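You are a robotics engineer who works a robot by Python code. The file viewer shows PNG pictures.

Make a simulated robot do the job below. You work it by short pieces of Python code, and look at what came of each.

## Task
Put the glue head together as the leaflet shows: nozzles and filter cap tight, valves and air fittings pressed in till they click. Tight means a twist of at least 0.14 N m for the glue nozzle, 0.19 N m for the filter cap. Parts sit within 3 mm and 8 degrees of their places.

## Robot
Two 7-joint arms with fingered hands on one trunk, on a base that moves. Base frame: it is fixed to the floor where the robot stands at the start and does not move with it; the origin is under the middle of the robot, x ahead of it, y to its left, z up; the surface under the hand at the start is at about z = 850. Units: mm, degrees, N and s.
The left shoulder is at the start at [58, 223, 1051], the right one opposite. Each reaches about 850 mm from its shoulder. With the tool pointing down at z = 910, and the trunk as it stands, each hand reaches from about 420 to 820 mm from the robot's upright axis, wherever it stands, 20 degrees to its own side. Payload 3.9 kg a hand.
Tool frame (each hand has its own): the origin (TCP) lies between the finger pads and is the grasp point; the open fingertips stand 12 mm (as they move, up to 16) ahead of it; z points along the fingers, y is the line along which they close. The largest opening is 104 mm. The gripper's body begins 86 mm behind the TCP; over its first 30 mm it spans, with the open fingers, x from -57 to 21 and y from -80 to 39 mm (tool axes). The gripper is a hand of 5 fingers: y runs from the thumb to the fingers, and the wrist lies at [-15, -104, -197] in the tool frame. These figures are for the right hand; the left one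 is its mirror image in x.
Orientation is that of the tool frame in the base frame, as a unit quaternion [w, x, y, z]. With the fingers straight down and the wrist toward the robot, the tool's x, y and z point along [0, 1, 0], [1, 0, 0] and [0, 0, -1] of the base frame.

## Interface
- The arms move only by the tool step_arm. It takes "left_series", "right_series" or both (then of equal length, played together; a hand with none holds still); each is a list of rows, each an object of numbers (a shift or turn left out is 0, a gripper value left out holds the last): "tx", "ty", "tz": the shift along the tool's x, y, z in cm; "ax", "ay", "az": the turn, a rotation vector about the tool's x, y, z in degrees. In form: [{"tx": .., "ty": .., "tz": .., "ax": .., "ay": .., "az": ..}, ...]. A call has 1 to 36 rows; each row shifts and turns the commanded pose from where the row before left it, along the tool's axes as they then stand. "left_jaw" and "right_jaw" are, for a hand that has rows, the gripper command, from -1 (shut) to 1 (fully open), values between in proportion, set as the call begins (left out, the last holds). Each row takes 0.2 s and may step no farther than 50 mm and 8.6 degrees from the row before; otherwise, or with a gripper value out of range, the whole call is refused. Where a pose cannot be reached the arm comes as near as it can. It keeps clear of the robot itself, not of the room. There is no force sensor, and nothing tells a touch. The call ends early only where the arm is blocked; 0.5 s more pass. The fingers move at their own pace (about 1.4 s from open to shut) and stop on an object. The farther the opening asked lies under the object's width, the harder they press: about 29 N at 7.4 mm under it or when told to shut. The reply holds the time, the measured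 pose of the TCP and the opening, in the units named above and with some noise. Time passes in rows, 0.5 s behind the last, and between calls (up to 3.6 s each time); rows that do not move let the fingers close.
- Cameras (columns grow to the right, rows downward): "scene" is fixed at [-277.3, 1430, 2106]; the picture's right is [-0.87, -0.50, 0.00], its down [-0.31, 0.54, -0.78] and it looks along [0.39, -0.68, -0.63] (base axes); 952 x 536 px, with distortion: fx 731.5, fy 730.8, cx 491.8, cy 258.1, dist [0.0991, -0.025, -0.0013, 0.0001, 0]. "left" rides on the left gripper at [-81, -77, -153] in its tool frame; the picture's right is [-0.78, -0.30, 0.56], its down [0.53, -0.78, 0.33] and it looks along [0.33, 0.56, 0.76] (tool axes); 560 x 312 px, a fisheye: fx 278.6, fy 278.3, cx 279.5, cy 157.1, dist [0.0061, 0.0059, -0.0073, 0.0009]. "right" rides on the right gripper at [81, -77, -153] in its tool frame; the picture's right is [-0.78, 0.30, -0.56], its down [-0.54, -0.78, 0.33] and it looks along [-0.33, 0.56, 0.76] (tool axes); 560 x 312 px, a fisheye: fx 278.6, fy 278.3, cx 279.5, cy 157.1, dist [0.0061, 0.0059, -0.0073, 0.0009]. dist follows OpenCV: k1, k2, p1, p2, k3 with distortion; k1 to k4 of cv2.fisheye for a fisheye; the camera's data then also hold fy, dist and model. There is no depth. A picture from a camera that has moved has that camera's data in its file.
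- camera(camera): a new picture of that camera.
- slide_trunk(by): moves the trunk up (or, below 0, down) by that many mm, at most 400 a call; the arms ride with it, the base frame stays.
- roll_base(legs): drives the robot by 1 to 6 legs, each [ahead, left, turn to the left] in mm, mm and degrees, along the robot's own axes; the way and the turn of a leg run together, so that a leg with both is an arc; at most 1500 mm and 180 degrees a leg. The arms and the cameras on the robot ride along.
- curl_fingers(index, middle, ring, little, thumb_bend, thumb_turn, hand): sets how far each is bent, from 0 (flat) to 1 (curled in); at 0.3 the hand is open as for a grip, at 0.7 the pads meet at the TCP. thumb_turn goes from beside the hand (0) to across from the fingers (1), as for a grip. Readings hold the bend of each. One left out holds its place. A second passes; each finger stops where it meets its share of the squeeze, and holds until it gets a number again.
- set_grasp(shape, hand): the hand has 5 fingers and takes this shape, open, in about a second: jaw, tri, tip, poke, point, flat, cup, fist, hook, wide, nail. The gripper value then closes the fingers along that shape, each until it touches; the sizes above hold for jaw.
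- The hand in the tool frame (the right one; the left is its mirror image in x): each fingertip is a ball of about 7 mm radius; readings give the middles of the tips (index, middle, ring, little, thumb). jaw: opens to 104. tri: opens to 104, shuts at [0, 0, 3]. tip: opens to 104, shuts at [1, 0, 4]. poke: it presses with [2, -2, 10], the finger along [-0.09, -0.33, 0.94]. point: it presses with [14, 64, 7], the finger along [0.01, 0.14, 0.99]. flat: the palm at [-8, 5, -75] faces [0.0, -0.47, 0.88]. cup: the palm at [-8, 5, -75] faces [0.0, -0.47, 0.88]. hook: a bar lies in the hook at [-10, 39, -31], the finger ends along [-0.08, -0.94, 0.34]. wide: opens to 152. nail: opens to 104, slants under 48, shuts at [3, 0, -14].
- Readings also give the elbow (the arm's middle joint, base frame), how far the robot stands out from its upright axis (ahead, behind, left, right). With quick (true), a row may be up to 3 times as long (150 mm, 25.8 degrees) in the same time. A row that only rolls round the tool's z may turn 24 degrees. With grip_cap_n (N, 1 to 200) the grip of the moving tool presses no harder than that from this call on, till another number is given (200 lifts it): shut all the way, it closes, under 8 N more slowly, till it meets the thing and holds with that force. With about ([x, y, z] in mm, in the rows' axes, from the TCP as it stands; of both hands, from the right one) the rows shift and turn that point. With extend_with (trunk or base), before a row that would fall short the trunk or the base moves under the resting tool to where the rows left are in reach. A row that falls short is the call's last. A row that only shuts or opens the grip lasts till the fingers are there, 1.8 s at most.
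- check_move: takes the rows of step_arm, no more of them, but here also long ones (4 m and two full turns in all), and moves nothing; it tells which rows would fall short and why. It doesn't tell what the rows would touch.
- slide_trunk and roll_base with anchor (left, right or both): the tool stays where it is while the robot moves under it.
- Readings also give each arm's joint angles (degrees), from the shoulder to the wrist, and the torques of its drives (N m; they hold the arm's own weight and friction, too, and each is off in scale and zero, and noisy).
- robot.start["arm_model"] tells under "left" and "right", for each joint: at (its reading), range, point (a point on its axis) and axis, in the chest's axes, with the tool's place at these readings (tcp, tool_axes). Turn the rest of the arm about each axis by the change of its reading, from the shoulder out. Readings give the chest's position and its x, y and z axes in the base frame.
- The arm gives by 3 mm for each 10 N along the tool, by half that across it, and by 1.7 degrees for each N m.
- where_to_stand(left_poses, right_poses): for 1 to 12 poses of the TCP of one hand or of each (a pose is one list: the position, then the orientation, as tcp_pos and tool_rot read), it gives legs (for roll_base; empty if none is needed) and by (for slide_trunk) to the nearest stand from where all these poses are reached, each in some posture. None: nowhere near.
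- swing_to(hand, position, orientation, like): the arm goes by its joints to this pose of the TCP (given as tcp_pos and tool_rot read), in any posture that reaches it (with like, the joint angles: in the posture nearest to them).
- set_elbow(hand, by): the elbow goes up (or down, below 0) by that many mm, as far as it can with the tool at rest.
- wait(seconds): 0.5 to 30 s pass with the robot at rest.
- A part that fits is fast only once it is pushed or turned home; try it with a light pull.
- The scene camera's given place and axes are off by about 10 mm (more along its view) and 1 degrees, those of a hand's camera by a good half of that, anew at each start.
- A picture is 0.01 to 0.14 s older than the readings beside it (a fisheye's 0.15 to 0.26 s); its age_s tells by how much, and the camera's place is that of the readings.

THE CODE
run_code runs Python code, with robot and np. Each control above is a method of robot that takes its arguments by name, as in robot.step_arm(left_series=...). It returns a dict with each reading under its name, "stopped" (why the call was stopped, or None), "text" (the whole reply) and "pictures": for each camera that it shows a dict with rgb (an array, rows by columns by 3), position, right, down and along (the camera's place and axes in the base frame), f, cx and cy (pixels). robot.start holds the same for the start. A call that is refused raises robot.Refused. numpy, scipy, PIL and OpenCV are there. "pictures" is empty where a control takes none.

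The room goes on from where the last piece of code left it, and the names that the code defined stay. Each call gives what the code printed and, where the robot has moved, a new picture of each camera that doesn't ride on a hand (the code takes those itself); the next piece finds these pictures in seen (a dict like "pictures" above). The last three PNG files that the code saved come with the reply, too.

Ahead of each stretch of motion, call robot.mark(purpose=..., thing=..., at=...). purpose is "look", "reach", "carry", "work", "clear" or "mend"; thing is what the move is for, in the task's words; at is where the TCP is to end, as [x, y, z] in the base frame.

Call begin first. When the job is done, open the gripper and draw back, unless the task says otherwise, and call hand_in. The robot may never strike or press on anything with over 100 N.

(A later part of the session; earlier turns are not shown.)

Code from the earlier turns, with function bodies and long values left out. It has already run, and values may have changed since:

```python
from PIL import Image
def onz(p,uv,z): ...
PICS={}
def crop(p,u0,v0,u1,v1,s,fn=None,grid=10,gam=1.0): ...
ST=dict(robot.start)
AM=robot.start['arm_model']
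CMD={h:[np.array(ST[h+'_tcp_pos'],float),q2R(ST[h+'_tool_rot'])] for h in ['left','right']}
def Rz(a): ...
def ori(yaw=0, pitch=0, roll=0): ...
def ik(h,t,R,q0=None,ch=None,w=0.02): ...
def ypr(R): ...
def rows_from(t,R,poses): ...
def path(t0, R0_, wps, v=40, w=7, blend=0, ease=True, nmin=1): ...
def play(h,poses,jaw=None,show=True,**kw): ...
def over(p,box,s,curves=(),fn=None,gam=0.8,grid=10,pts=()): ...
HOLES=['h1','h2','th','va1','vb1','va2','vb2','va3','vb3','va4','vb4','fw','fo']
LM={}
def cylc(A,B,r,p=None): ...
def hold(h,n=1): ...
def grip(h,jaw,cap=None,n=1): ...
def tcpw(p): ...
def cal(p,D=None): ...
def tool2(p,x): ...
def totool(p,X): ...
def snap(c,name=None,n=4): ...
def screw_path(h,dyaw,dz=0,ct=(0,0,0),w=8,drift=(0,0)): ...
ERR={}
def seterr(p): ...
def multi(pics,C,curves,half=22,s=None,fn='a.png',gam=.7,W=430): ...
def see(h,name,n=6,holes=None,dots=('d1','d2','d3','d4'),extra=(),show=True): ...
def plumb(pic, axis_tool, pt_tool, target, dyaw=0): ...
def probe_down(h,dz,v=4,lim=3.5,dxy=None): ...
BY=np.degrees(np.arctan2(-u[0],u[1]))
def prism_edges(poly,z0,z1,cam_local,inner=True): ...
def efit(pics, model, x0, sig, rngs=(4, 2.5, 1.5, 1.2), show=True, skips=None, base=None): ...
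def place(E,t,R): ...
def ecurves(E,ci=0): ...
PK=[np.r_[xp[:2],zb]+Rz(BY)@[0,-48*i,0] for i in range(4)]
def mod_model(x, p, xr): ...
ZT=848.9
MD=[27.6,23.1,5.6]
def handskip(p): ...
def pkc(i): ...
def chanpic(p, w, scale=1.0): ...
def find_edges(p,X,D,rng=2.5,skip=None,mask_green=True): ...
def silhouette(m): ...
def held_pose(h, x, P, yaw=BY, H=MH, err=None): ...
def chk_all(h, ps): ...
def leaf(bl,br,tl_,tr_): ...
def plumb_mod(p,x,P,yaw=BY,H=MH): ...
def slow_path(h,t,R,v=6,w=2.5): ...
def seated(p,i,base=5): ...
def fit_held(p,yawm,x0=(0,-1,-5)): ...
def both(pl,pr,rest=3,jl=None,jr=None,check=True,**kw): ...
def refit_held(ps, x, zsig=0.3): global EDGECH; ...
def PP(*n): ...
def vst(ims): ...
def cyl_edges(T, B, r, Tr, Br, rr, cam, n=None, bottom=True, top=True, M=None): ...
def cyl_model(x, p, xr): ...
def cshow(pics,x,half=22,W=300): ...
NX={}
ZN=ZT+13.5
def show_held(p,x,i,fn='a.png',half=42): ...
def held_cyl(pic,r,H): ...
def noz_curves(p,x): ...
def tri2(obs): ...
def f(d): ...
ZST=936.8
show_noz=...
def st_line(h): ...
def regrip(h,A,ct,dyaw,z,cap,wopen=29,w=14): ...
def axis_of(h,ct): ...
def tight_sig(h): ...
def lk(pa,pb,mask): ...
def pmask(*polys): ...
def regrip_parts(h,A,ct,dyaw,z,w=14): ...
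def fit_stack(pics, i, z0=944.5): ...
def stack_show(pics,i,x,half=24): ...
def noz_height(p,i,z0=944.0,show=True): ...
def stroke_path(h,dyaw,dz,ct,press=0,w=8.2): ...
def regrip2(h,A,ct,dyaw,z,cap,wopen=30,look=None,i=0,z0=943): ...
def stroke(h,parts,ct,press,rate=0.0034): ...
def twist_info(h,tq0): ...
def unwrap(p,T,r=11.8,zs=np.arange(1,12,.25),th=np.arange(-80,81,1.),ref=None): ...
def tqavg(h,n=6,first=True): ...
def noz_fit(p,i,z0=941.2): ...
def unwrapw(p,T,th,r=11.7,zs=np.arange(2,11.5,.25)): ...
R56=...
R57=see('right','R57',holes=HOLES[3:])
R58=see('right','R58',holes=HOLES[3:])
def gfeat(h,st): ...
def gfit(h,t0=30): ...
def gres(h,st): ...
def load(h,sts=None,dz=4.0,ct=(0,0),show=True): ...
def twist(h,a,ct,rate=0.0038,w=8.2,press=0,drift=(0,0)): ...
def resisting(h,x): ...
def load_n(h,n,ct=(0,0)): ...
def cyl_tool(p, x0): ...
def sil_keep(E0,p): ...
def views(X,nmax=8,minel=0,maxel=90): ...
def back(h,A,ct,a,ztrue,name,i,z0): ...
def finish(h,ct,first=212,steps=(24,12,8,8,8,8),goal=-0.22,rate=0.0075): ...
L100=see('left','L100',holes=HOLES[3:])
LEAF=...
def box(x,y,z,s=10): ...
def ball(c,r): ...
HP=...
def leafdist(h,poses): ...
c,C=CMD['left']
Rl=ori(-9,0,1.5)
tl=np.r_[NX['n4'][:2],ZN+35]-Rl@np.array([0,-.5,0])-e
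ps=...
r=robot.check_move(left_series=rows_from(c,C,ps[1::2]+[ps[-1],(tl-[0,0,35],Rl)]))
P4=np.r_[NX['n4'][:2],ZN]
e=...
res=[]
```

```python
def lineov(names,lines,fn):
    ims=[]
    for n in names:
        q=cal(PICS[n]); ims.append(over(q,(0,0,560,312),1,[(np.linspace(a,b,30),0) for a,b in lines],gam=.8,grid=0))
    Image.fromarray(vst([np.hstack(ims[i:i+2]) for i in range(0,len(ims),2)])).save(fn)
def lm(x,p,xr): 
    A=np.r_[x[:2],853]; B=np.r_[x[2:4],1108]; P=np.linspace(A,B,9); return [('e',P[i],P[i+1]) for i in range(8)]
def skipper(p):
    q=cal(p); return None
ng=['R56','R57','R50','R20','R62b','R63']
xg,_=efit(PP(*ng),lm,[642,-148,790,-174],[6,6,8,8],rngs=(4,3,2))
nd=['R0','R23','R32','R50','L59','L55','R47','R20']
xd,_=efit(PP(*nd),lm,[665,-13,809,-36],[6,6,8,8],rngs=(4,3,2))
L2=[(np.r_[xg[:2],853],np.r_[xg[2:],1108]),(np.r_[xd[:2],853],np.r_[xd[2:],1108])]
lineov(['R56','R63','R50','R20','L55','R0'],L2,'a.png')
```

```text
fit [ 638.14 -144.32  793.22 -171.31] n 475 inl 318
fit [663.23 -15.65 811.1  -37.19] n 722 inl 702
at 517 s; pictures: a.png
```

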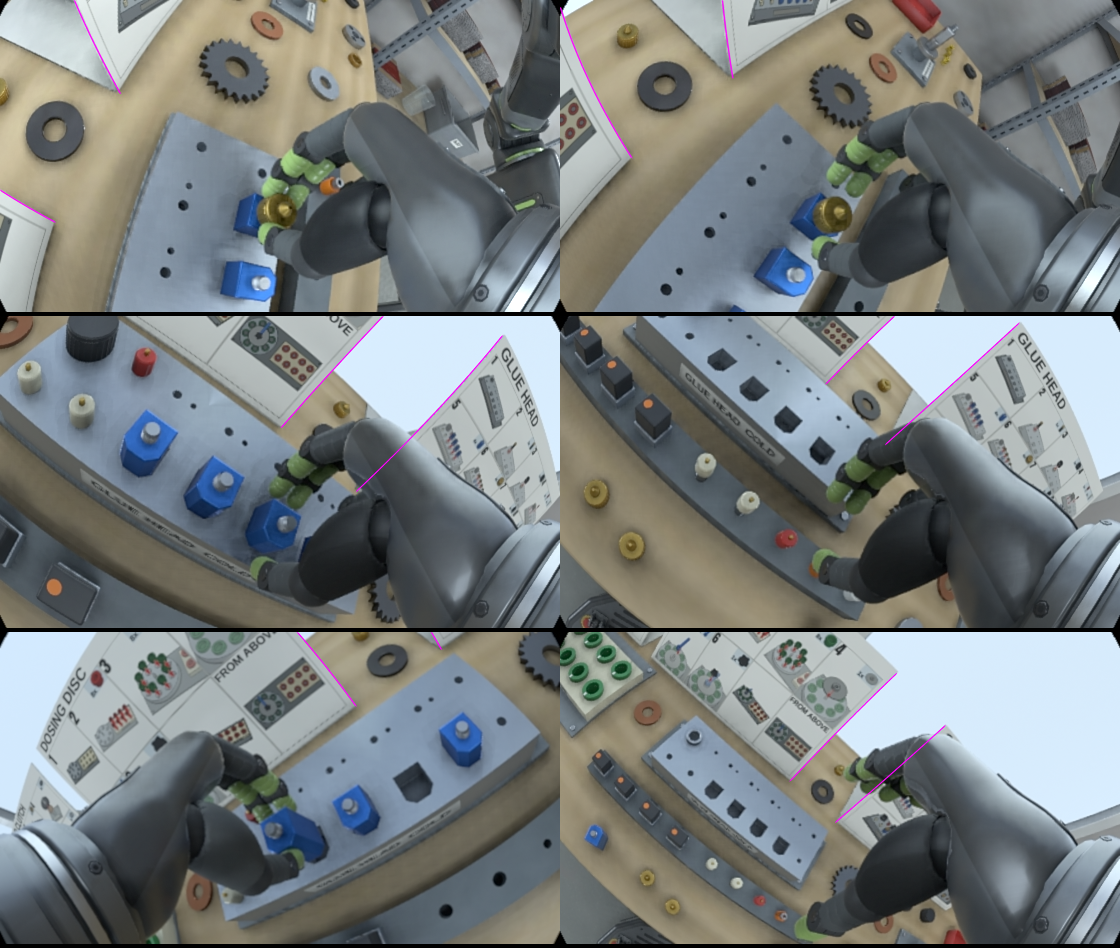

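```python
LEAF=[(np.r_[xd[:2],853],np.r_[xd[2:],1108]+[1,0,3],np.array([.16,.987,0])*425),(np.r_[xg[:2],853],np.r_[xg[2:],1108]+[1,0,3],np.array([-.17,-.985,0])*400)]
p=PICS['R11']; a=over(cal(p),(45,0,175,110),5,[],gam=.75,grid=0); b=over(cal(p),(110,110,240,220),5,[],gam=.75,grid=0)
p=PICS['R1']; c=over(cal(p),(145,80,275,150),5,[],gam=.75,grid=0); d=over(cal(p),(10,145,140,215),5,[],gam=.75,grid=0)
Image.fromarray(vst([np.hstack([a,b]),np.hstack([c,d])])).save('a.png')
for k in ('d1','d2','d3','d4'): print(k,LM[k],views(LM[k]-[0,0,15],14))
```

```text
d1 [470.15 292.74 912.99] [(193, 'R34', 60, -108), (199, 'R30', 58, -111), (214, 'L22', 59, 1), (217, 'L27', 56, 1), (218, 'L31', 57, 1), (218, 'L33', 57, 1), (219, 'L32', 57, 1), (225, 'L28', 53, 0), (227, 'R33', 65, -107), (232, 'R29', 63, -110), (239, 'R32', 68, -103), (242, 'R28', 65, -110), (252, 'R17', 44, -78), (258, 'R16', 45, -78)]
d2 [460.98 234.78 912.88] [(172, 'R34', 77, -122), (175, 'R30', 73, -124), (195, 'R25', 70, -53), (206, 'R24', 72, -53), (209, 'R33', 79, -120), (212, 'L73', 72, -16), (212, 'L76', 72, -18), (213, 'R29', 77, -124), (214, 'L65', 72, -16), (214, 'L67', 72, -18), (214, 'L74', 72, -15), (215, 'L68', 71, -17), (218, 'R17', 54, -68), (218, 'R23', 74, -39)]
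d3 [451.97 177.53 912.92] [(169, 'R34', 81, 117), (170, 'R30', 82, 141), (184, 'L30', 81, -9), (190, 'L15', 80, 29), (194, 'R27', 55, -150), (195, 'R17', 64, -47), (202, 'R16', 65, -47), (207, 'R33', 83, 114), (209, 'R29', 83, 138), (212, 'L14', 81, 28), (216, 'R31', 47, -135), (217, 'L76', 68, 27), (218, 'L73', 68, 28), (218, 'L98', 66, -6)]
d4 [442.85 120.24 912.92] [(171, 'R50', 81, -57), (173, 'R49', 81, -56), (181, 'R27', 61, 180), (188, 'L26', 73, 43), (188, 'R17', 69, -4), (190, 'R31', 56, -154), (193, 'L30', 70, 54), (195, 'L88', 81, 129), (195, 'R16', 70, -4), (195, 'R48', 82, -54), (196, 'L89', 81, 131), (196, 'L90', 81, 131), (197, 'L86', 80, -147), (197, 'L87', 80, -150)]
at 517 s; pictures: a.png
```

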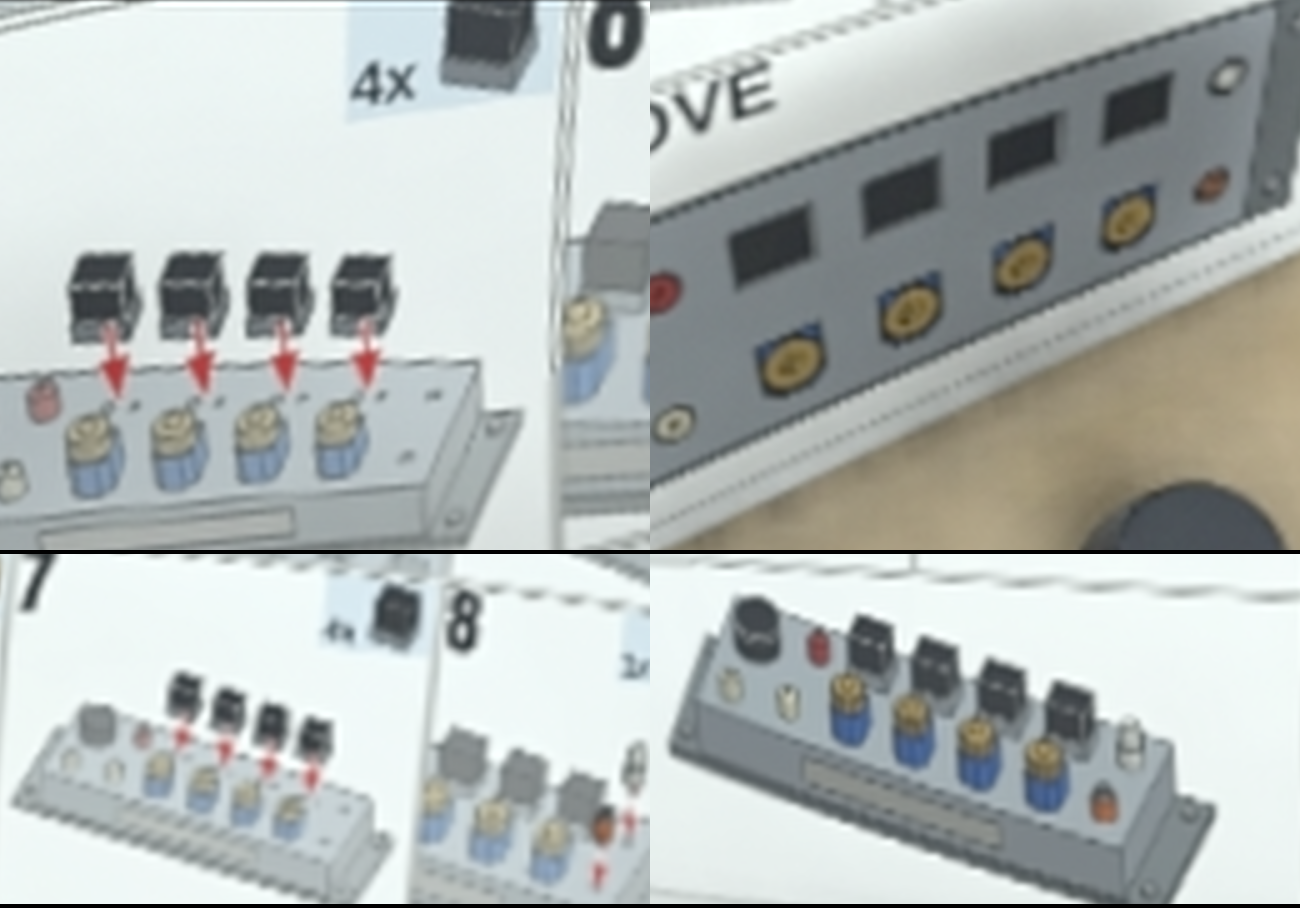

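```python
def box_model(x,p,xr):  # x,y,yaw,ztop,zbot,D (across the row),L (along the row)
    t=np.r_[x[:2],0]; R=Rz(x[2]); cl=Rz(xr[2]).T@(p['position']-np.r_[xr[:2],0])
    rp=lambda D,L:np.array([[D/2,L/2],[-D/2,L/2],[-D/2,-L/2],[D/2,-L/2]])
    pr=rp(*xr[5:7]); pl=rp(*x[5:7]); E=prism_edges(pr,xr[4],xr[3],cl)
    mp=lambda v:np.r_[pl[np.argmin(np.linalg.norm(pr-v[:2],axis=1))],x[3] if v[2]==xr[3] else x[4]]
    return place([(k,mp(a),mp(b)) for k,a,b in E],t,R)
VX={}; ims=[]
for k,names in (('d1',('R34','L22','R17','L93')),('d2',('R34','L73','R17','L93')),('d3',('R34','L30','R27','L76')),('d4',('R50','R27','L26','L76'))):
    ps=PP(*names); x0=list(LM[k][:2]+[-1.1,-7])+[-9,912.7,885,21,28]
    x,_=efit(ps,box_model,x0,[3,3,3,.5,3,2,2],rngs=(3,2,1.5,1.2)); VX[k]=x; print('   dot in body',(Rz(-x[2])@np.r_[LM[k][:2]-x[:2],0])[:2])
    ims.append(multi(ps,[x[0],x[1],895],lambda q:ecurves(box_model(x,q,x)),half=32,fn=None,W=300,gam=.55))
Image.fromarray(vst(ims)).save('a.png')
```

```text
fit [468.69 286.12  -8.84 910.65 886.07  21.    26.92] n 431 inl 274
   dot in body [0.42 6.76]
fit [459.55 228.13  -8.94 910.31 885.71  21.18  26.16] n 443 inl 292
   dot in body [0.38 6.8 ]
fit [450.76 170.64  -8.37 912.57 887.22  20.98  26.88] n 360 inl 256
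   dot in body [0.19 6.99]
fit [441.65 113.17  -9.18 912.93 887.17  21.07  26.51] n 362 inl 265
   dot in body [0.06 7.17]
at 517 s; pictures: a.png
```

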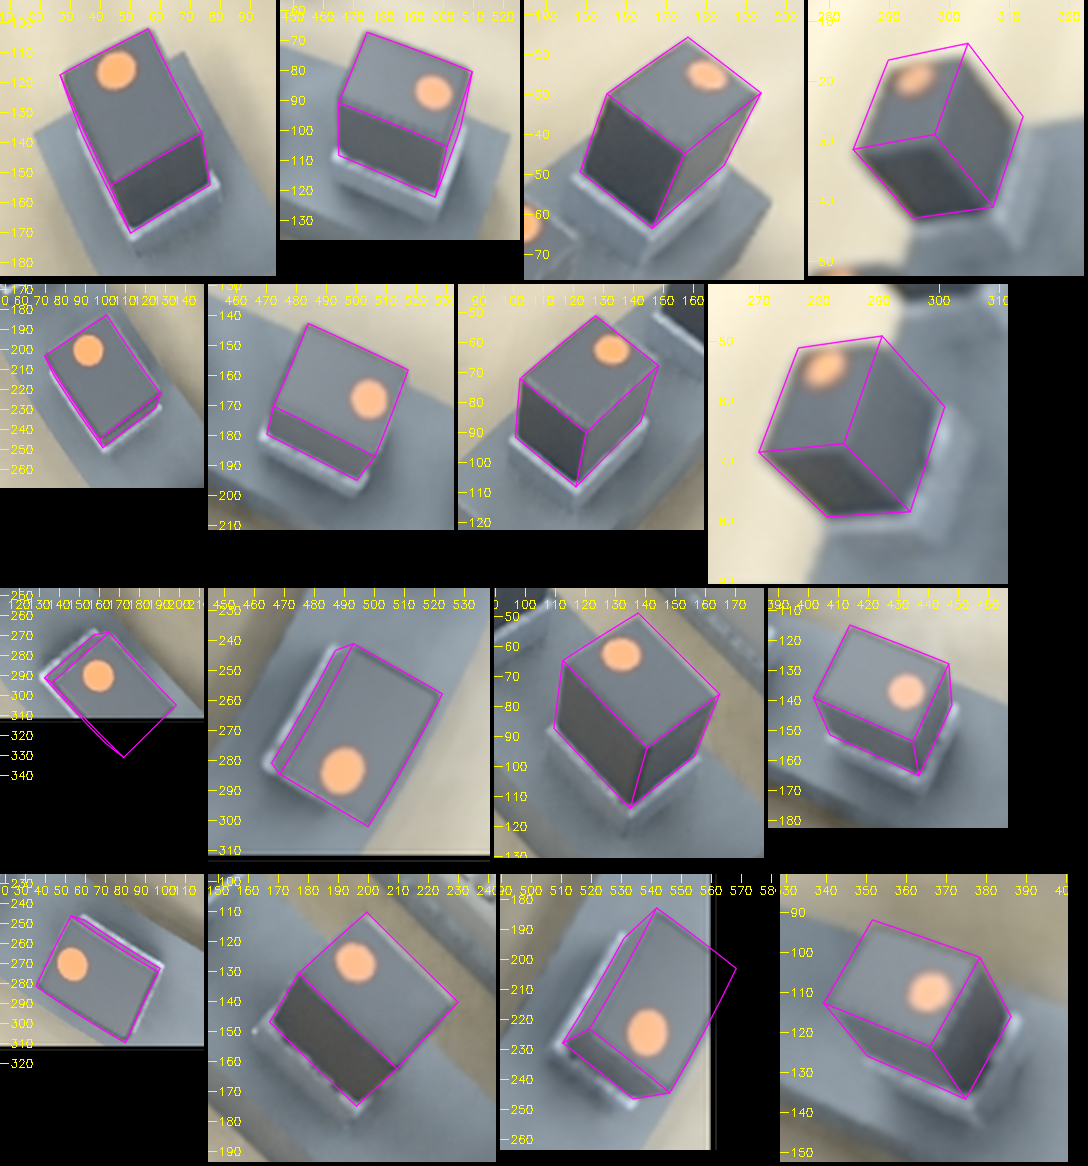

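```python
VC=[np.array(v) for v in ((469.0,285.9),(459.9,227.9),(450.8,170.6),(441.7,113.2))]; ZV=912.6
c,C=CMD['left']; el=np.array([-3.5,-1,9.]); Rl=ori(BY); tl=np.r_[VC[0],ZV-5+38]-el
pl=path(c,C,[(c+[0,0,36],C)],v=14,ease=False); pl[0]=(c+(pl[0][0]-c)*.5,C)
pl+=path(*pl[-1],[(np.array([505,130,985.])-el,ori(-110)),(np.r_[tl[:2],965],Rl),(tl,Rl)],v=22,w=7.8,blend=1.3)
c,C=CMD['right']; er=np.array([-1,-4,5.]); ERR['right']=er; R4=ori(-10,1.5,-9.5); print(R4[:,2],R4[:,0])
ct4=np.array([0,-.3,3.6])   # ball level in the tool
def pose4(dz,dx=0,dy=0): return (np.r_[NX['n4'][:2]+[dx,dy],ZT+9.2+dz]-R4@ct4-er,R4)
pr=hold('right',8)+path(c,C,[(np.array([470,-125,965.])-er,ori(35)),(np.array([610,-76,960.])-er,R4),pose4(60,-60,18),pose4(33,-4,7)],v=20,w=7.5,blend=1.5)
print(len(pl),len(pr),leafdist('right',pr),leafdist('right',[pose4(15),pose4(0)]))
n=max(len(pl),len(pr)); pl2=pl+[pl[-1]]*(n-len(pl)); pr2=pr+[pr[-1]]*(n-len(pr))
r=robot.check_move(left_series=rows_from(*CMD['left'],pl2[1::2]+[pl2[-1]]*2),right_series=rows_from(*CMD['right'],pr2[1::2]+[pr2[-1],pose4(0)])); print(r['text'][:500])
```

```text
[-0.   -0.17 -0.99] [ 0.18  0.97 -0.16]
24 30 {'fingers': (23.9, 24, 1), 'body': (15.8, 28, 1), 'wrist': (43.8, 29, 0), 'cam': (35.1, 29, 0)} {'fingers': (45.8, 0, 1), 'body': (9.4, 1, 1), 'wrist': (36.1, 1, 0), 'cam': (14.1, 1, 0)}
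every row is in reach
left fingertips at the last pose, as now bent (base frame): [[489.0, 273.0, 942.0], [492.0, 291.0, 942.0], [464.0, 311.0, 1003.0], [463.0, 322.0, 1009.0], [443.0, 289.0, 943.0]]
right fingertips at the last pose, as now bent (base frame): [[787.0, -95.0, 858.0], [784.0, -112.0, 861.0], [751.0, -113.0, 920.0], [748.0, -123.0, 929.0], [738.0, -96.0, 859.0]]
at 517 s; pictures: scene
```

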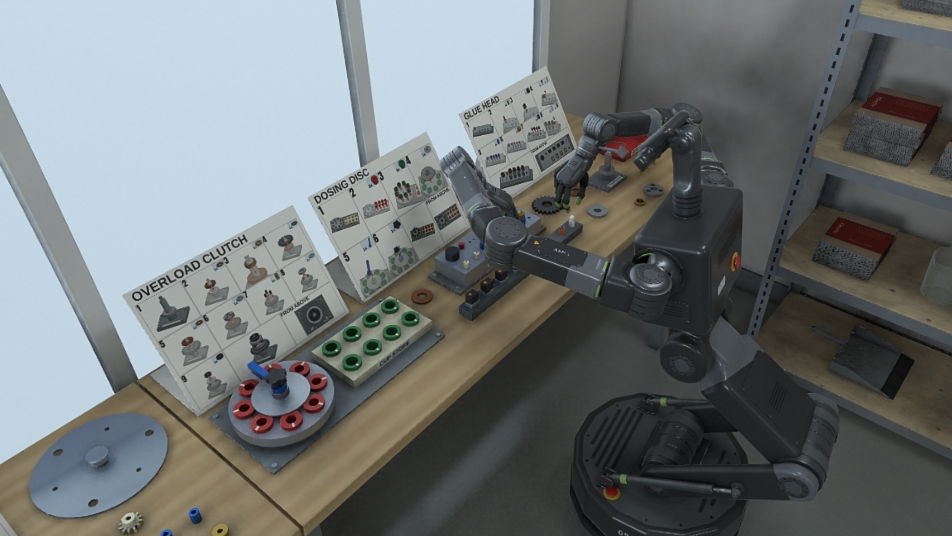

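```python
robot.mark(purpose='reach',thing='glue nozzle',at=[float(v) for v in pose4(0)[0]+er])
both(pl,pr,jl=38/52-1,jr=38/52-1,check=False)
R68=snap('right','R68',6); print(seterr(R68)); L102=see('left','L102',holes=HOLES[3:])
xn4,_=efit([R68],cyl_model,list(NX['n4'][:2])+[ZT+13,ZT+.6,11.85],[4,4,.2,.2,.1],rngs=(5,3,2,1.5))
Image.fromarray(cshow([R68],xn4,W=400)).save('b.png')
L2=[(LEAF[i][0],LEAF[i][1]) for i in (0,1)]; lineov(['R68','L102'],L2,'a.png')
S=snap('scene','S22',3); crop(S,400,100,560,240,6,'c.png');
```

```text
[525.0] left tcp [467.5 285.  946.3] ypr [-8.35 -0.    0.  ] err [-5.  -1.9  9.7] rerr [0.   0.   0.68] w 36.3 stopped None
    q [127.5, 73.6, -101.9, 123.8, 79.3, -70.7, 44.7] tq [9.04, -4.45, 6.57, -1.57, -0.45, 0.4, 0.0]
[525.0] right tcp [758.9 -92.1 896. ] ypr [-8.91  1.56 -9.48] err [1.99 3.34 6.34] rerr [ 0.01 -0.06  1.1 ] w 38.8 stopped None
    q [105.3, 0.5, -95.4, 33.3, 64.4, -69.1, 44.2] tq [21.98, 0.96, 2.97, -1.07, -0.45, 0.34, 0.13]
[1.41 2.62 5.8 ]
L102 lm ['d1', 'd2', 'd3', 'd4'] PE [-0.42  1.97 -0.31  0.04 -0.    0.07] tcp [466.39 285.34 946.45] ERR [-6.11 -1.56  9.85]
fit [ 759.99 -108.52  862.23  849.39   11.83] n 52 inl 38
at 525 s; pictures: scene, b.png, a.png, c.png
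```

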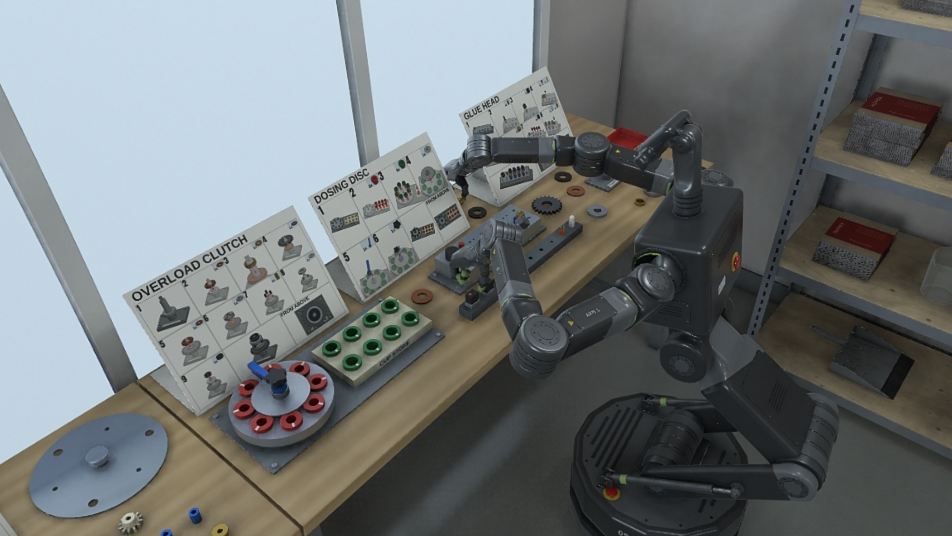

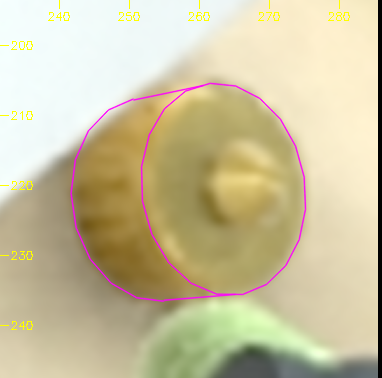

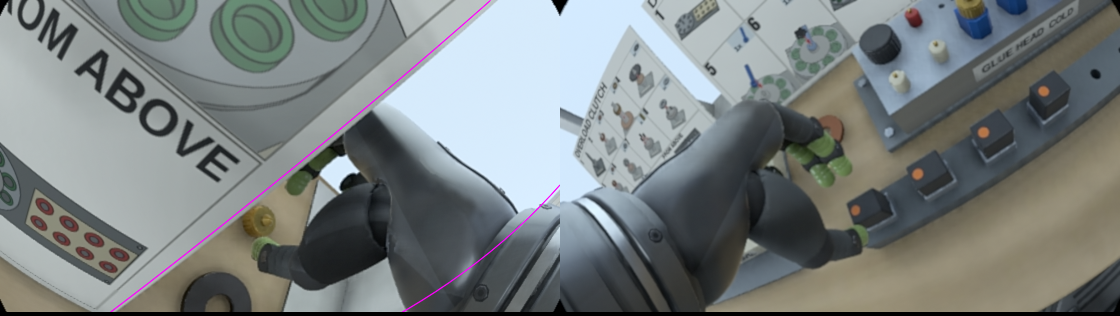

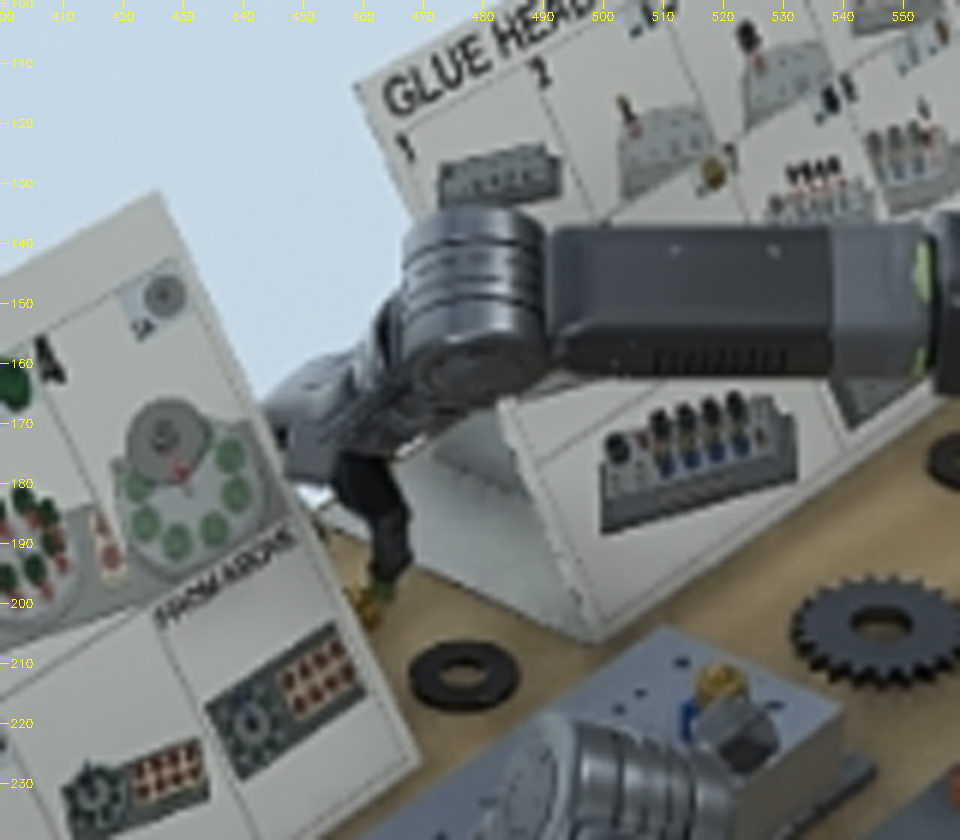

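```python
t,R=tcpw(R68); c,C=CMD['right']
# take out the 1.1 degrees of yaw that the hand stands off
C2=Rz(-1.5)@C; R2=Rz(-1.5)@R
tgt=np.r_[xn4[:2],ZT+9.3]-R2@ct4; d=tgt-t; print(d)
ps=path(c,C,[(c+d*[1,.8,.35],C2),(c+d*[1,1,.62],C2),(c+d,C2)],v=7,blend=.6)
print(leafdist('right',[(a,R@C.T@b) for a,b in ps]))
play('right',ps+[ps[-1]]*2); load('right')
R69=snap('right','R69',6); print(seterr(R69))
xn4b,_=efit([R69],cyl_model,list(xn4[:2])+[ZT+13,ZT+.6,11.85],[3,3,.2,.2,.1],rngs=(3,2,1.5)); print(totool(R69,np.r_[xn4b[:2],ZT+9.3]))
print([tool2(R69,ST['right_fingertips'][i]).round(1) for i in (0,1,4)])
Image.fromarray(cshow([R69],xn4b,W=500,half=32)).save('b.png'); lineov(['R69','R68'],L2,'a.png')
```

```text
[  1.97 -15.16 -33.7 ]
{'fingers': (40.4, 0, 0), 'body': (8.4, 5, 1), 'wrist': (36.2, 6, 1), 'cam': (13.1, 6, 0)}
[527.2] right tcp [ 759.4 -105.9  862.4] ypr [-10.53   1.68  -9.3 ] err [0.52 4.7  6.45] rerr [ 0.16 -0.21  0.97] w 37.4 stopped None
    q [102.3, 2.2, -95.9, 34.5, 62.0, -67.2, 47.3] tq [20.14, 0.11, 2.48, -1.49, -0.25, 0.09, -0.04]
   t 527.2 yaw -11 F_tool [-0.2 -0.6  2.8] Mz 0.04 +- 0.057 thumb [-0.1, -26.9, 2.7]
[0.94 3.9  6.05]
fit [ 759.38 -107.51  861.95  849.46   11.86] n 46 inl 37
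[-0.27 -0.39  3.89]
[array([ 787.4, -103.6,  856.9]), array([ 783. , -120.3,  859.8]), array([ 733.4, -102.2,  858.6])]
at 527 s; pictures: scene, b.png, a.png
```

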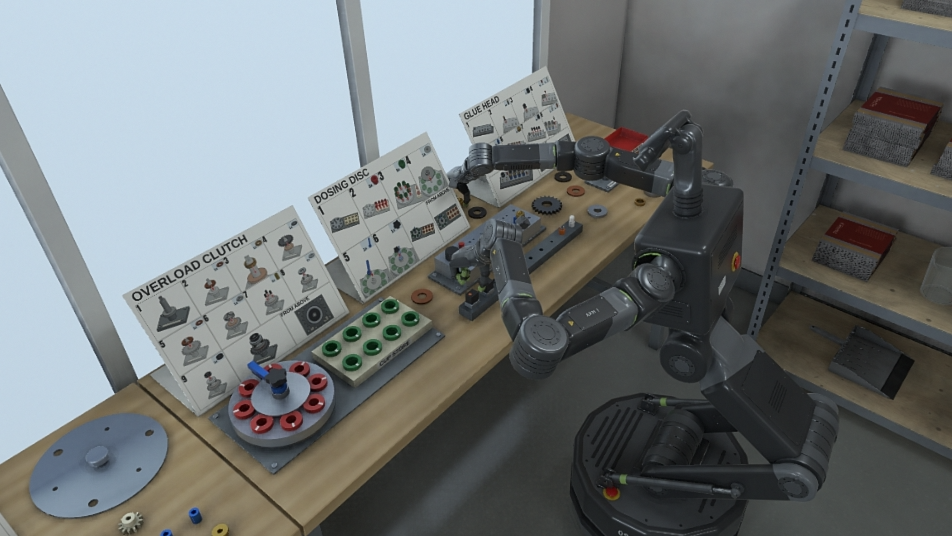

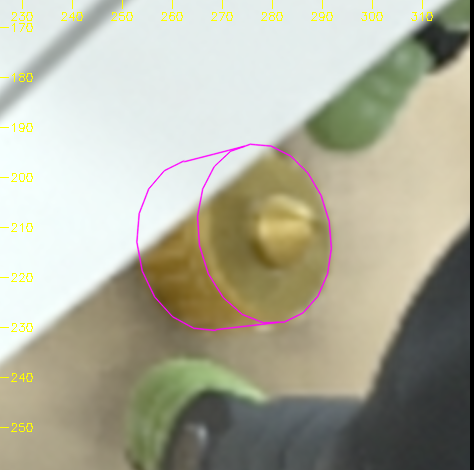

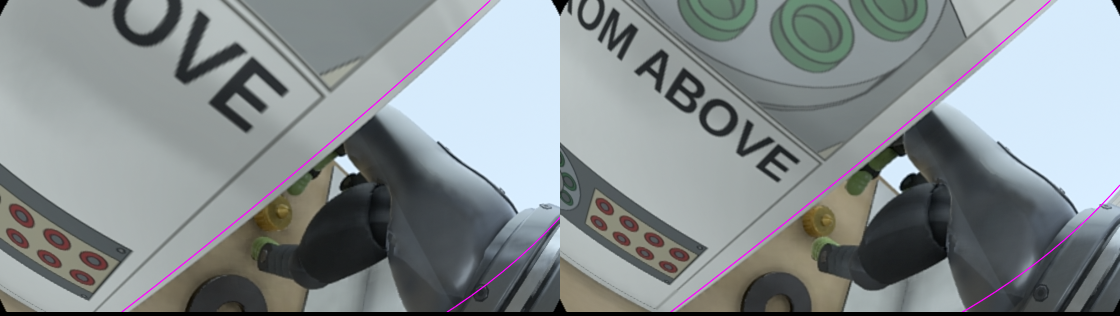

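```python
grip('right',-1,15); load('right')
R70=snap('right','R70',6); t,R=tcpw(R70)
xz,_=efit([R70],cyl_model,list(xn4b[:2])+[ZT+13,ZT+.6,11.85],[2,2,.2,.2,.1],rngs=(2.5,1.5,1.2))
Tt=totool(R70,np.r_[xz[:2],ZT+13]); ax=R.T@[0,0,-1.]; print(Tt,ax)
Image.fromarray(np.hstack([over(cal(p),(240,180,310,250),7,ecurves(cyl_model(xz,cal(p),xz)),gam=.8) for p in (R69,R70)])).save('a.png')
c,C=CMD['right']; Rrel=R.T@np.eye(3)   # world axes in the tool
def pose_noz(yaw,P,err):
    Rn=Rz(yaw+10.5)@C; Rt=Rz(yaw+10.5)@R; return np.array(P)-Rt@(Tt+ax*12.6)-np.array(err),Rn
for y0,y1 in ((170,-110),(165,-115),(160,-120),(150,-120),(175,-100)):
    t1,R1=pose_noz(y0,np.r_[PK[2][:2],932],[0,-2,5]); t2,R2=pose_noz(y1,np.r_[PK[2][:2],932],[0,-2,5])
    wps=[(c+[-3,14,35],C),(c+[-60,30,60],C),(np.array([610,-70,975.]),C),(np.r_[PK[2][:2]+[20,-20],985],Rz(90)@C),(t1+[0,0,20],R1),(t1,R1)]
    ps=path(c,C,wps,v=100,w=20,ease=False)+[pose_noz(y,np.r_[PK[2][:2],932],[0,-2,5]) for y in np.linspace(y0,y1,15)[1:]]
    r=robot.check_move(right_series=rows_from(c,C,ps)); print(y0,y1,len(ps),r['text'][:200])
```

```text
[528.4] grip right 15.1 [[8.8, 15.5, 4.6], [-9.8, 16.7, 4.3], [-0.6, -18.4, 4.4]] None
   t 528.4 yaw -11 F_tool [ 0.1 -0.7  3.3] Mz -0.076 +- 0.057 thumb [-0.6, -18.4, 4.4]
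fit [ 759.06 -107.75  861.9   849.5    11.83] n 17 inl 13
[-0.59 -2.47  2.1 ] [ 0.16 -0.03  0.99]
170 -110 26 right hand would fall short: row 26 (row 26: the arm would meet the robot's body; short by 1.0 mm and 16.0 degrees; no clear posture reaches the last pose from here; it does with the base 100.0 mm ahe
165 -115 26 right hand would fall short: row 26 (row 26: the arm would meet the robot's body; short by 1.0 mm and 20.0 degrees; no clear posture reaches the last pose from here; it does with the base 100.0 mm ahe
160 -120 25 right hand would fall short: row 24, 25 (row 24: the arm would meet the robot's body; short by 0.0 mm and 5.0 degrees; no clear posture reaches the last pose from here; it does with the base 100.0 mm 
150 -120 25 right hand would fall short: row 24, 25 (row 24: the arm would meet the robot's body; short by 0.0 mm and 6.0 degrees; no clear posture reaches the last pose from here; it does with the base 100.0 mm 
175 -100 26 right hand would fall short: row 26 (row 26: the arm would meet the robot's body; short by 0.0 mm and 5.0 degrees; the last pose is in reach with the trunk moved by 50.0 mm; with extend_with the robot
at 528 s; pictures: scene, a.png
```

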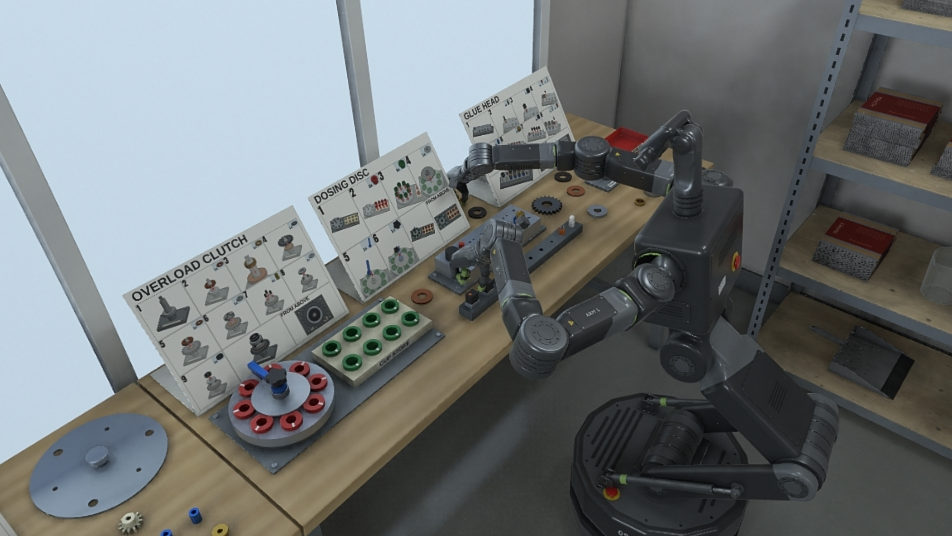

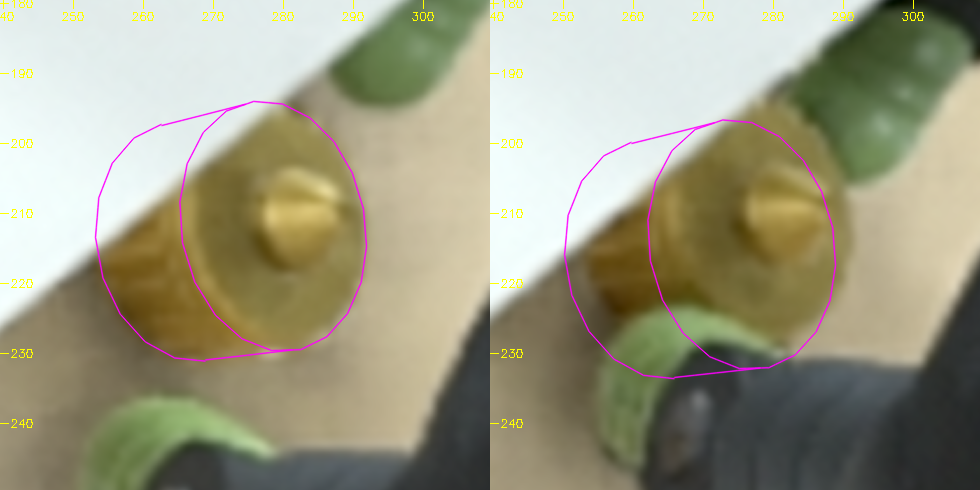

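```python
Tt=np.array([-0.8,0.1,0.2])
def try_stroke(y0,y1,upright):
    f=(lambda y:(np.r_[PK[2][:2],944]-[0,-2,5],ori(y))) if upright else (lambda y:pose_noz(y,np.r_[PK[2][:2],932],[0,-2,5]))
    t1,R1=f(y0)
    wps=[(c+[-60,30,60],C),(np.array([610,-70,975.]),C),(np.r_[PK[2][:2]+[20,-20],985],Rz(90)@C),(t1,R1)]
    ps=path(c,C,wps,v=120,w=24,ease=False); n0=len(ps); ys=np.linspace(y0,y1,21)[1:]; ps+=[f(y) for y in ys]
    r=robot.check_move(right_series=rows_from(c,C,ps)); print(y0,y1,upright,n0,len(ps),r['text'][:130])
for y0,y1 in ((180,-92),(186,-92),(192,-92),(200,-90)):
    for u in (False,True): try_stroke(y0,y1,u)
try_stroke(180,-100,True)
```

```text
180 -92 False 10 30 every row is in reach
right fingertips at the last pose, as now bent (base frame): [[527.0, -7.0, 939.0], [510.0, -8.0, 943.0], [5
180 -92 True 10 30 right hand would fall short: row 10 (row 10: joint 5, 6 at its end (1 is at the shoulder); short by 3.0 mm and 5.0 degrees; anothe
186 -92 False 10 30 right hand would fall short: row 10 (row 10: joint 5, 6 at its end (1 is at the shoulder); short by 2.0 mm and 3.0 degrees; anothe
186 -92 True 10 30 right hand would fall short: row 10, 11 (row 10: joint 5, 6 at its end (1 is at the shoulder); short by 6.0 mm and 9.0 degrees; an
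192 -92 False 11 31 right hand would fall short: row 11, 12 (row 11: joint 5, 6 at its end (1 is at the shoulder); short by 6.0 mm and 9.0 degrees; an
192 -92 True 11 31 right hand would fall short: row 11, 12 (row 11: joint 5, 6 at its end (1 is at the shoulder); short by 9.0 mm and 14.0 degrees; a
200 -90 False 11 31 right hand would fall short: row 11, 12 (row 11: joint 5, 6 at its end (1 is at the shoulder); short by 9.0 mm and 20.0 degrees; a
200 -90 True 11 31 right hand would fall short: row 11, 12, 13 (row 11: joint 5, 6 at its end (1 is at the shoulder); short by 10.0 mm and 22.0 degre
180 -100 True 10 30 right hand would fall short: row 10 (row 10: joint 5, 6 at its end (1 is at the shoulder); short by 3.0 mm and 5.0 degrees; anothe
at 528 s; pictures: scene
```

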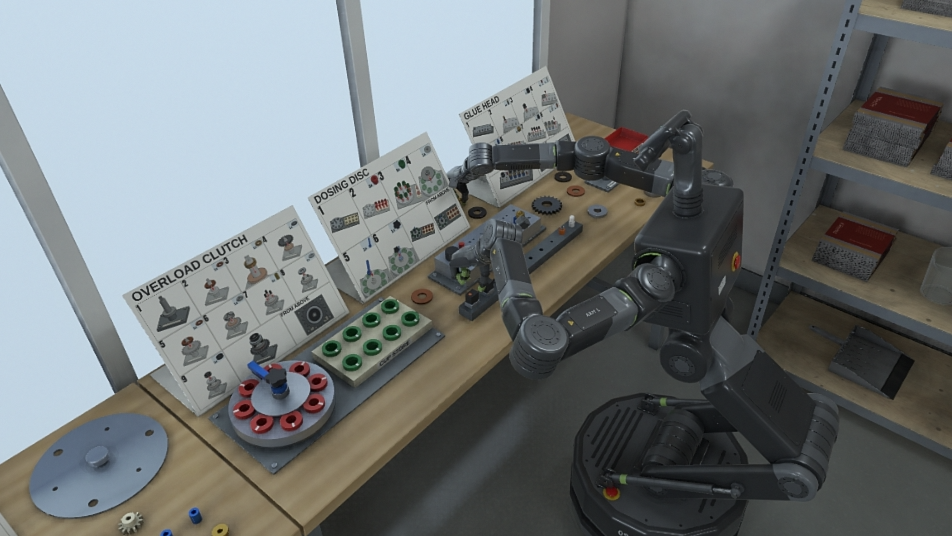

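```python
t1,R1=pose_noz(177,np.r_[PK[2][:2],ZST+8],[-1.5,-3,5.5])
ps=path(c,C,[(c+[-1,3,14],C),(c+[-3,13,35],C)],v=9,ease=False); ps[0]=(c+(ps[0][0]-c)*.5,C)
ps+=path(*ps[-1],[(c+[-60,28,62],C),(np.array([620,-72,972.]),C),(np.r_[PK[2][:2]+[40,-35],985],Rz(95)@C),(np.r_[t1[:2],975],R1),(t1,R1)],v=22,w=7.8,blend=1.2)
print(len(ps),leafdist('right',ps))
k=2; r=robot.check_move(right_series=rows_from(c,C,ps[1::2]+[ps[-1]])); print(r['text'][:100])
if r['text'].startswith('every'):
    robot.mark(purpose='carry',thing='glue nozzle',at=[float(v) for v in t1])
    play('right',ps+[ps[-1]]*3)
    R71=see('right','R71',holes=HOLES[3:]); print(ST['right_fingertips'])
    m,ends=held_cyl(R71,11.85,12.2); x0=np.r_[Tt,np.degrees(-ax[1]),np.degrees(ax[0])]
    ms=lambda x,q,xr:[e for e,k in zip(m(x,q,xr),sil_keep(m(xr,q,xr),q)) if k]
    xnr,n=efit([R71],ms,x0,[2,2,.2,2,3],rngs=(2.5,1.5,1.2))
    show_noz(R71,xnr,2)
    S=snap('scene','S23',3); crop(S,400,100,560,240,5,'c.png')
```

```text
39 {'fingers': (32.4, 6, 1), 'body': (12.0, 0, 1), 'wrist': (35.7, 0, 0), 'cam': (14.0, 0, 0)}
every row is in reach
right fingertips at the last pose, as now bent (base frame): [[505.0, 1.0, 951
[537.6] right tcp [521.5   8.3 957.6] ypr [175.8    1.25  -9.61] err [-0.4  -1.61  5.63] rerr [ 0.09 -0.26 -0.21] w 17.2 stopped None
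    q [118.8, -4.4, -118.8, 35.8, 157.7, -112.6, -137.6] tq [19.83, 1.9, 3.42, -3.45, 0.79, -0.49, 0.11]
R71 lm ['va3', 'vb3', 'va4', 'vb4', 'fw', 'fo'] PE [-0.63 -0.57 -1.03 -0.    0.01  0.02] tcp [520.17   6.61 957.08] ERR [-1.73 -3.31  5.11]
[[8.0, 12.6, 4.5], [-9.1, 16.0, 3.1], [-25.2, -4.2, -65.3], [-37.1, -5.0, -71.3], [-1.2, -16.9, 2.4]]
fit [-1.59  0.89  0.16  1.62  3.5 ] n 19 inl 15
bottom - stud top [-0.78  1.92  7.18]
at 538 s; pictures: scene, a.png, c.png
```

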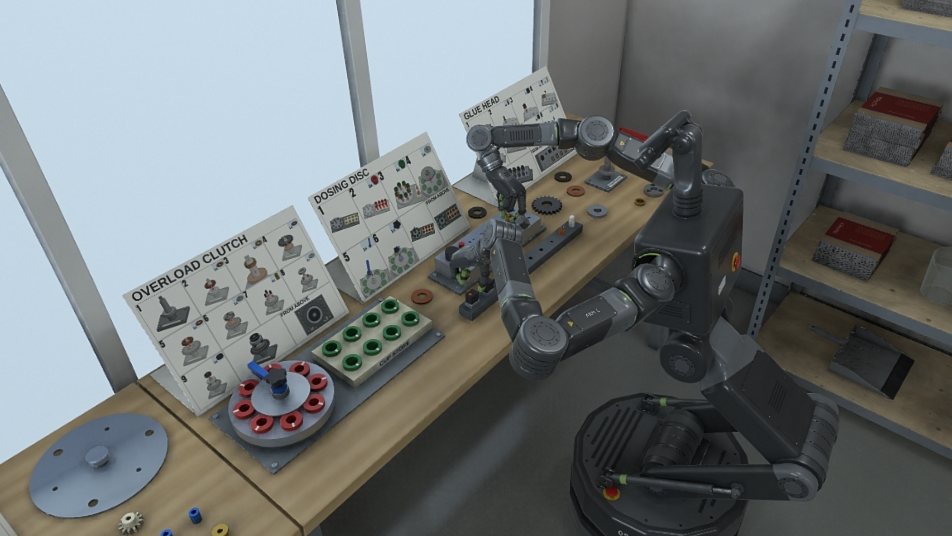

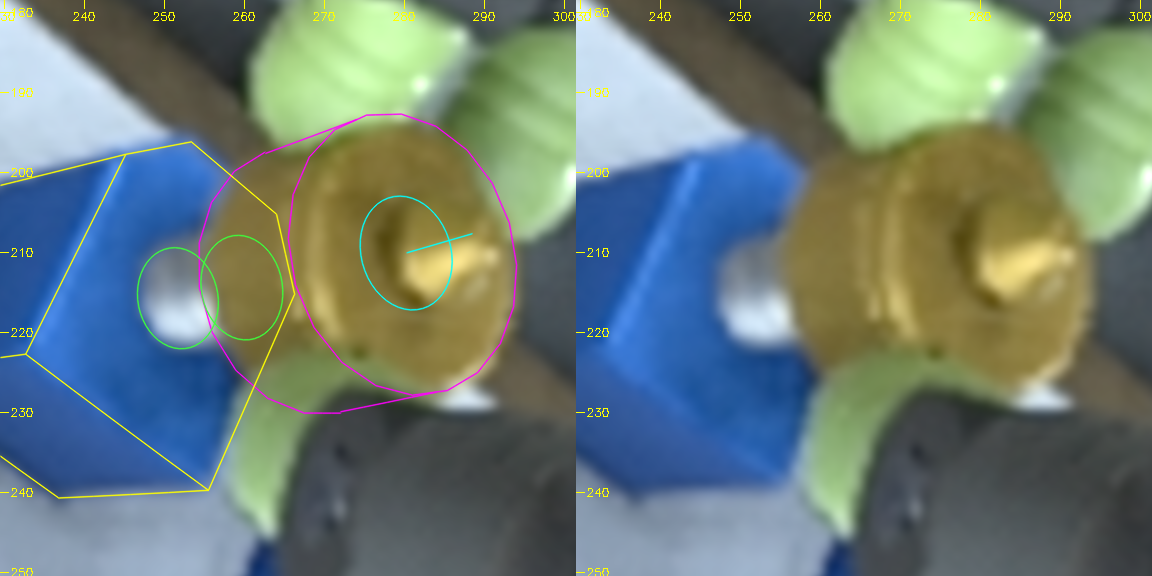

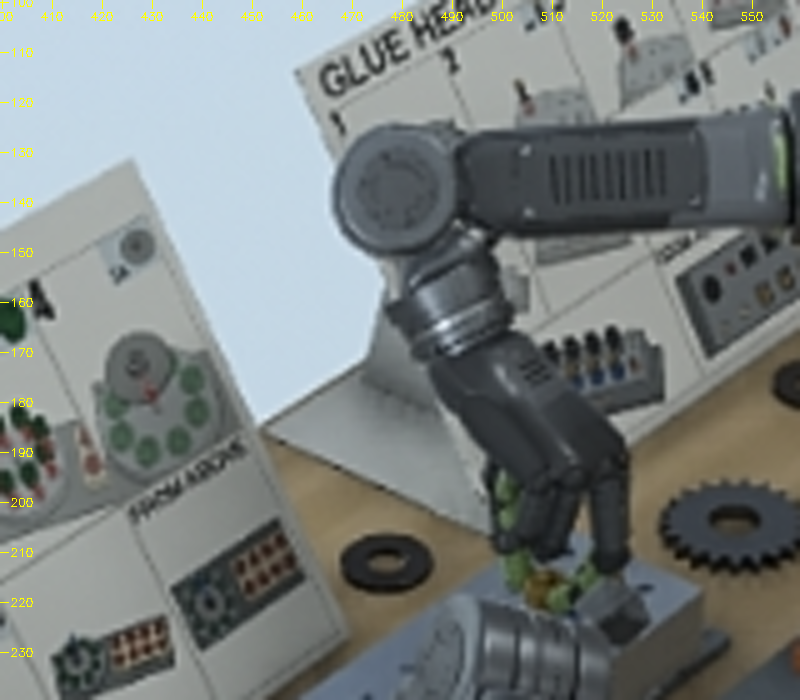

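```python
def noz2(p,x):
    m,ends=held_cyl(p,11.85,12.2); T,B=ends(np.array(x,float)); q=cal(p); a=(T-B)/12.2; W=lambda v:tool2(p,v)
    return ecurves(m(np.array(x,float),q,np.array(x,float)))+[(cylc(W(T+a*.6),W(T+a*.61),4.7)[0],1),(np.array([W(T+a*.6),W(T+a*9.3)]),1)]
xa=np.array([-0.86,-0.28,0.2,1.7,9.2]); xb=np.array([-2.4,0.4,0.2,-1,12.5]); xc=np.array([-2.0,0.6,0.2,0,9.2])
ims=[over(cal(p),(245,185,305,238),7,noz2(p,x),gam=.7) for p,x in ((R69,xa),(R71,xb),(R71,xc))]
x58,n=cyl_tool(R58,[0,-.5,-1]); ims2=[over(cal(R58),(245,185,305,238),7,noz2(R58,x58),gam=.7),over(cal(R69),(245,185,305,238),7,[],gam=.7),over(cal(R71),(245,185,305,238),7,[],gam=.7)]
Image.fromarray(vst([np.hstack(ims),np.hstack(ims2)])).save('a.png')
for x in (xb,xc):
    T,B=held_cyl(R71,11.85,12.2)[1](x); print(tool2(R71,B)-np.r_[PK[2][:2],ZST],tool2(R71,T)-tool2(R71,B))
```

```text
[-0.94  0.71  8.32] [ 0.55  0.59 12.17]
[-0.91  1.01  8.23] [ 0.29 -0.1  12.2 ]
at 538 s; pictures: a.png
```

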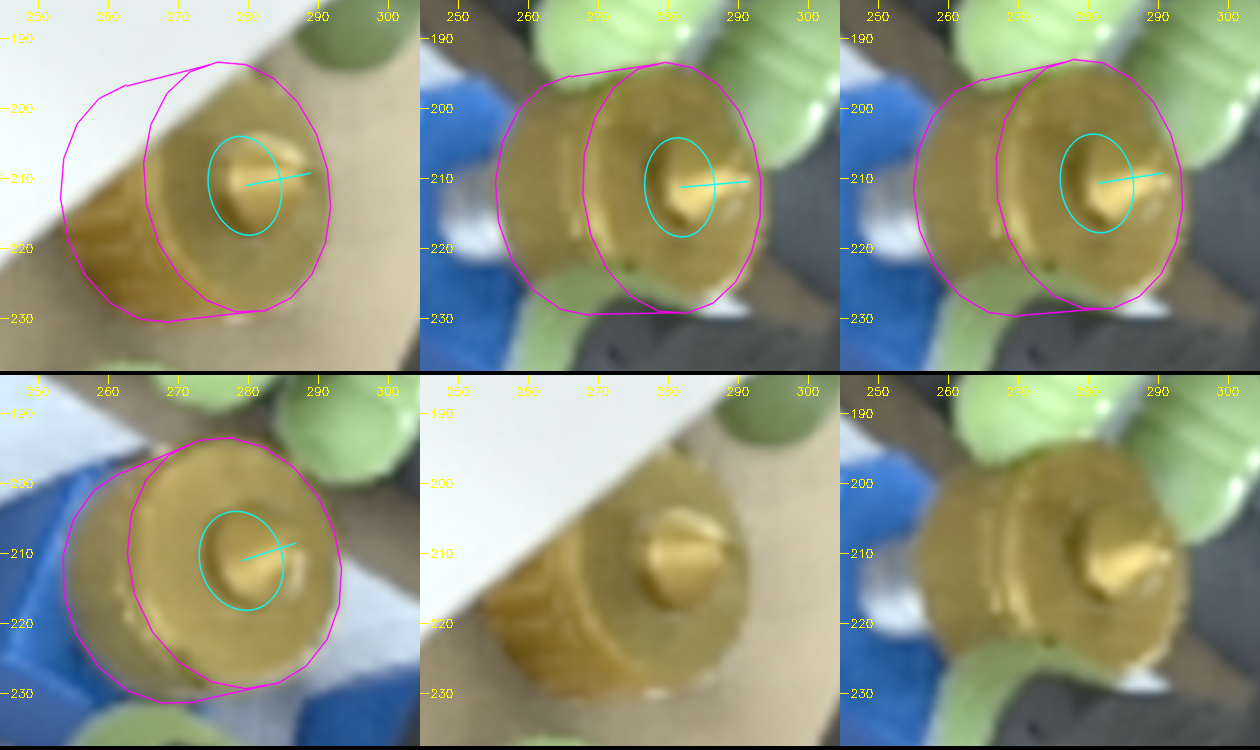

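```python
xnr=0.7*xb+0.3*xc; T,B=held_cyl(R71,11.85,12.2)[1](xnr)
tt,RR=plumb(R71,B-T,B,np.r_[PK[2][:2],ZST+3.5]); print(ypr(RR),tt-CMD['right'][0])
c,C=CMD['right']; ps=path(c,C,[(tt,RR),(tt-[0,0,5],RR)],v=2.6,w=1.5)
play('right',ps,show=False); load('right')
ok=probe_down('right',5.0,v=2.2,lim=2.5); load('right')
R72=see('right','R72',holes=HOLES[3:]); print(tool2(R72,B)-np.r_[PK[2][:2],ZST],ST['right_fingertips'])
q=cal(R72); xs=np.r_[PK[2][:2],BY,927.5,903.4,MD]
Image.fromarray(np.hstack([over(q,(228,180,305,245),7,noz2(R72,xnr)+ecurves(mod_model(xs,q,xs),2),gam=.7),over(q,(228,180,305,245),7,[],gam=.7)])).save('a.png')
ct1=(T+B)/2
for a in (272,266,260,250):
    ps=screw_path('right',-a,dz=-a*0.0038,ct=ct1,w=8.2); r=robot.check_move(right_series=rows_from(*CMD['right'],ps[1::2]+[ps[-1]]))
    print(a,r['text'][:150])
    if r['text'].startswith('every'): break
```

```text
[176.02  -0.6  -11.43] [ 0.47 -1.17 -4.83]
   t 539.3 yaw 176 F_tool [-0.5 -0.8 -1.6] Mz -0.132 +- 0.055 thumb [-1.2, -16.9, 2.4]
[540.6] down 5.0 F [-0.34  0.7  -5.04] derr [-0.35 -0.01  2.81] w 17.9
   t 540.6 yaw 176 F_tool [-0.2 -0.6  3.3] Mz -0.003 +- 0.055 thumb [-1.2, -16.9, 2.4]
R72 lm ['va3', 'vb3', 'va4', 'vb4', 'fw', 'fo'] PE [-0.03 -1.67 -1.74 -0.03  0.03  0.01] tcp [520.8    5.92 943.94] ERR [-1.57 -2.82  6.81]
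[ 0.11  0.46 -4.8 ] [[8.9, 13.2, 3.3], [-8.7, 15.1, 2.5], [-25.2, -4.2, -65.3], [-37.1, -5.0, -71.3], [-1.2, -16.9, 2.4]]
272 every row is in reach
right fingertips at the last pose, as now bent (base frame): [[530.0, -4.0, 938.0], [512.0, -4.0, 941.0], [512.0, 14.0, 1012.0],
at 541 s; pictures: scene, a.png
```

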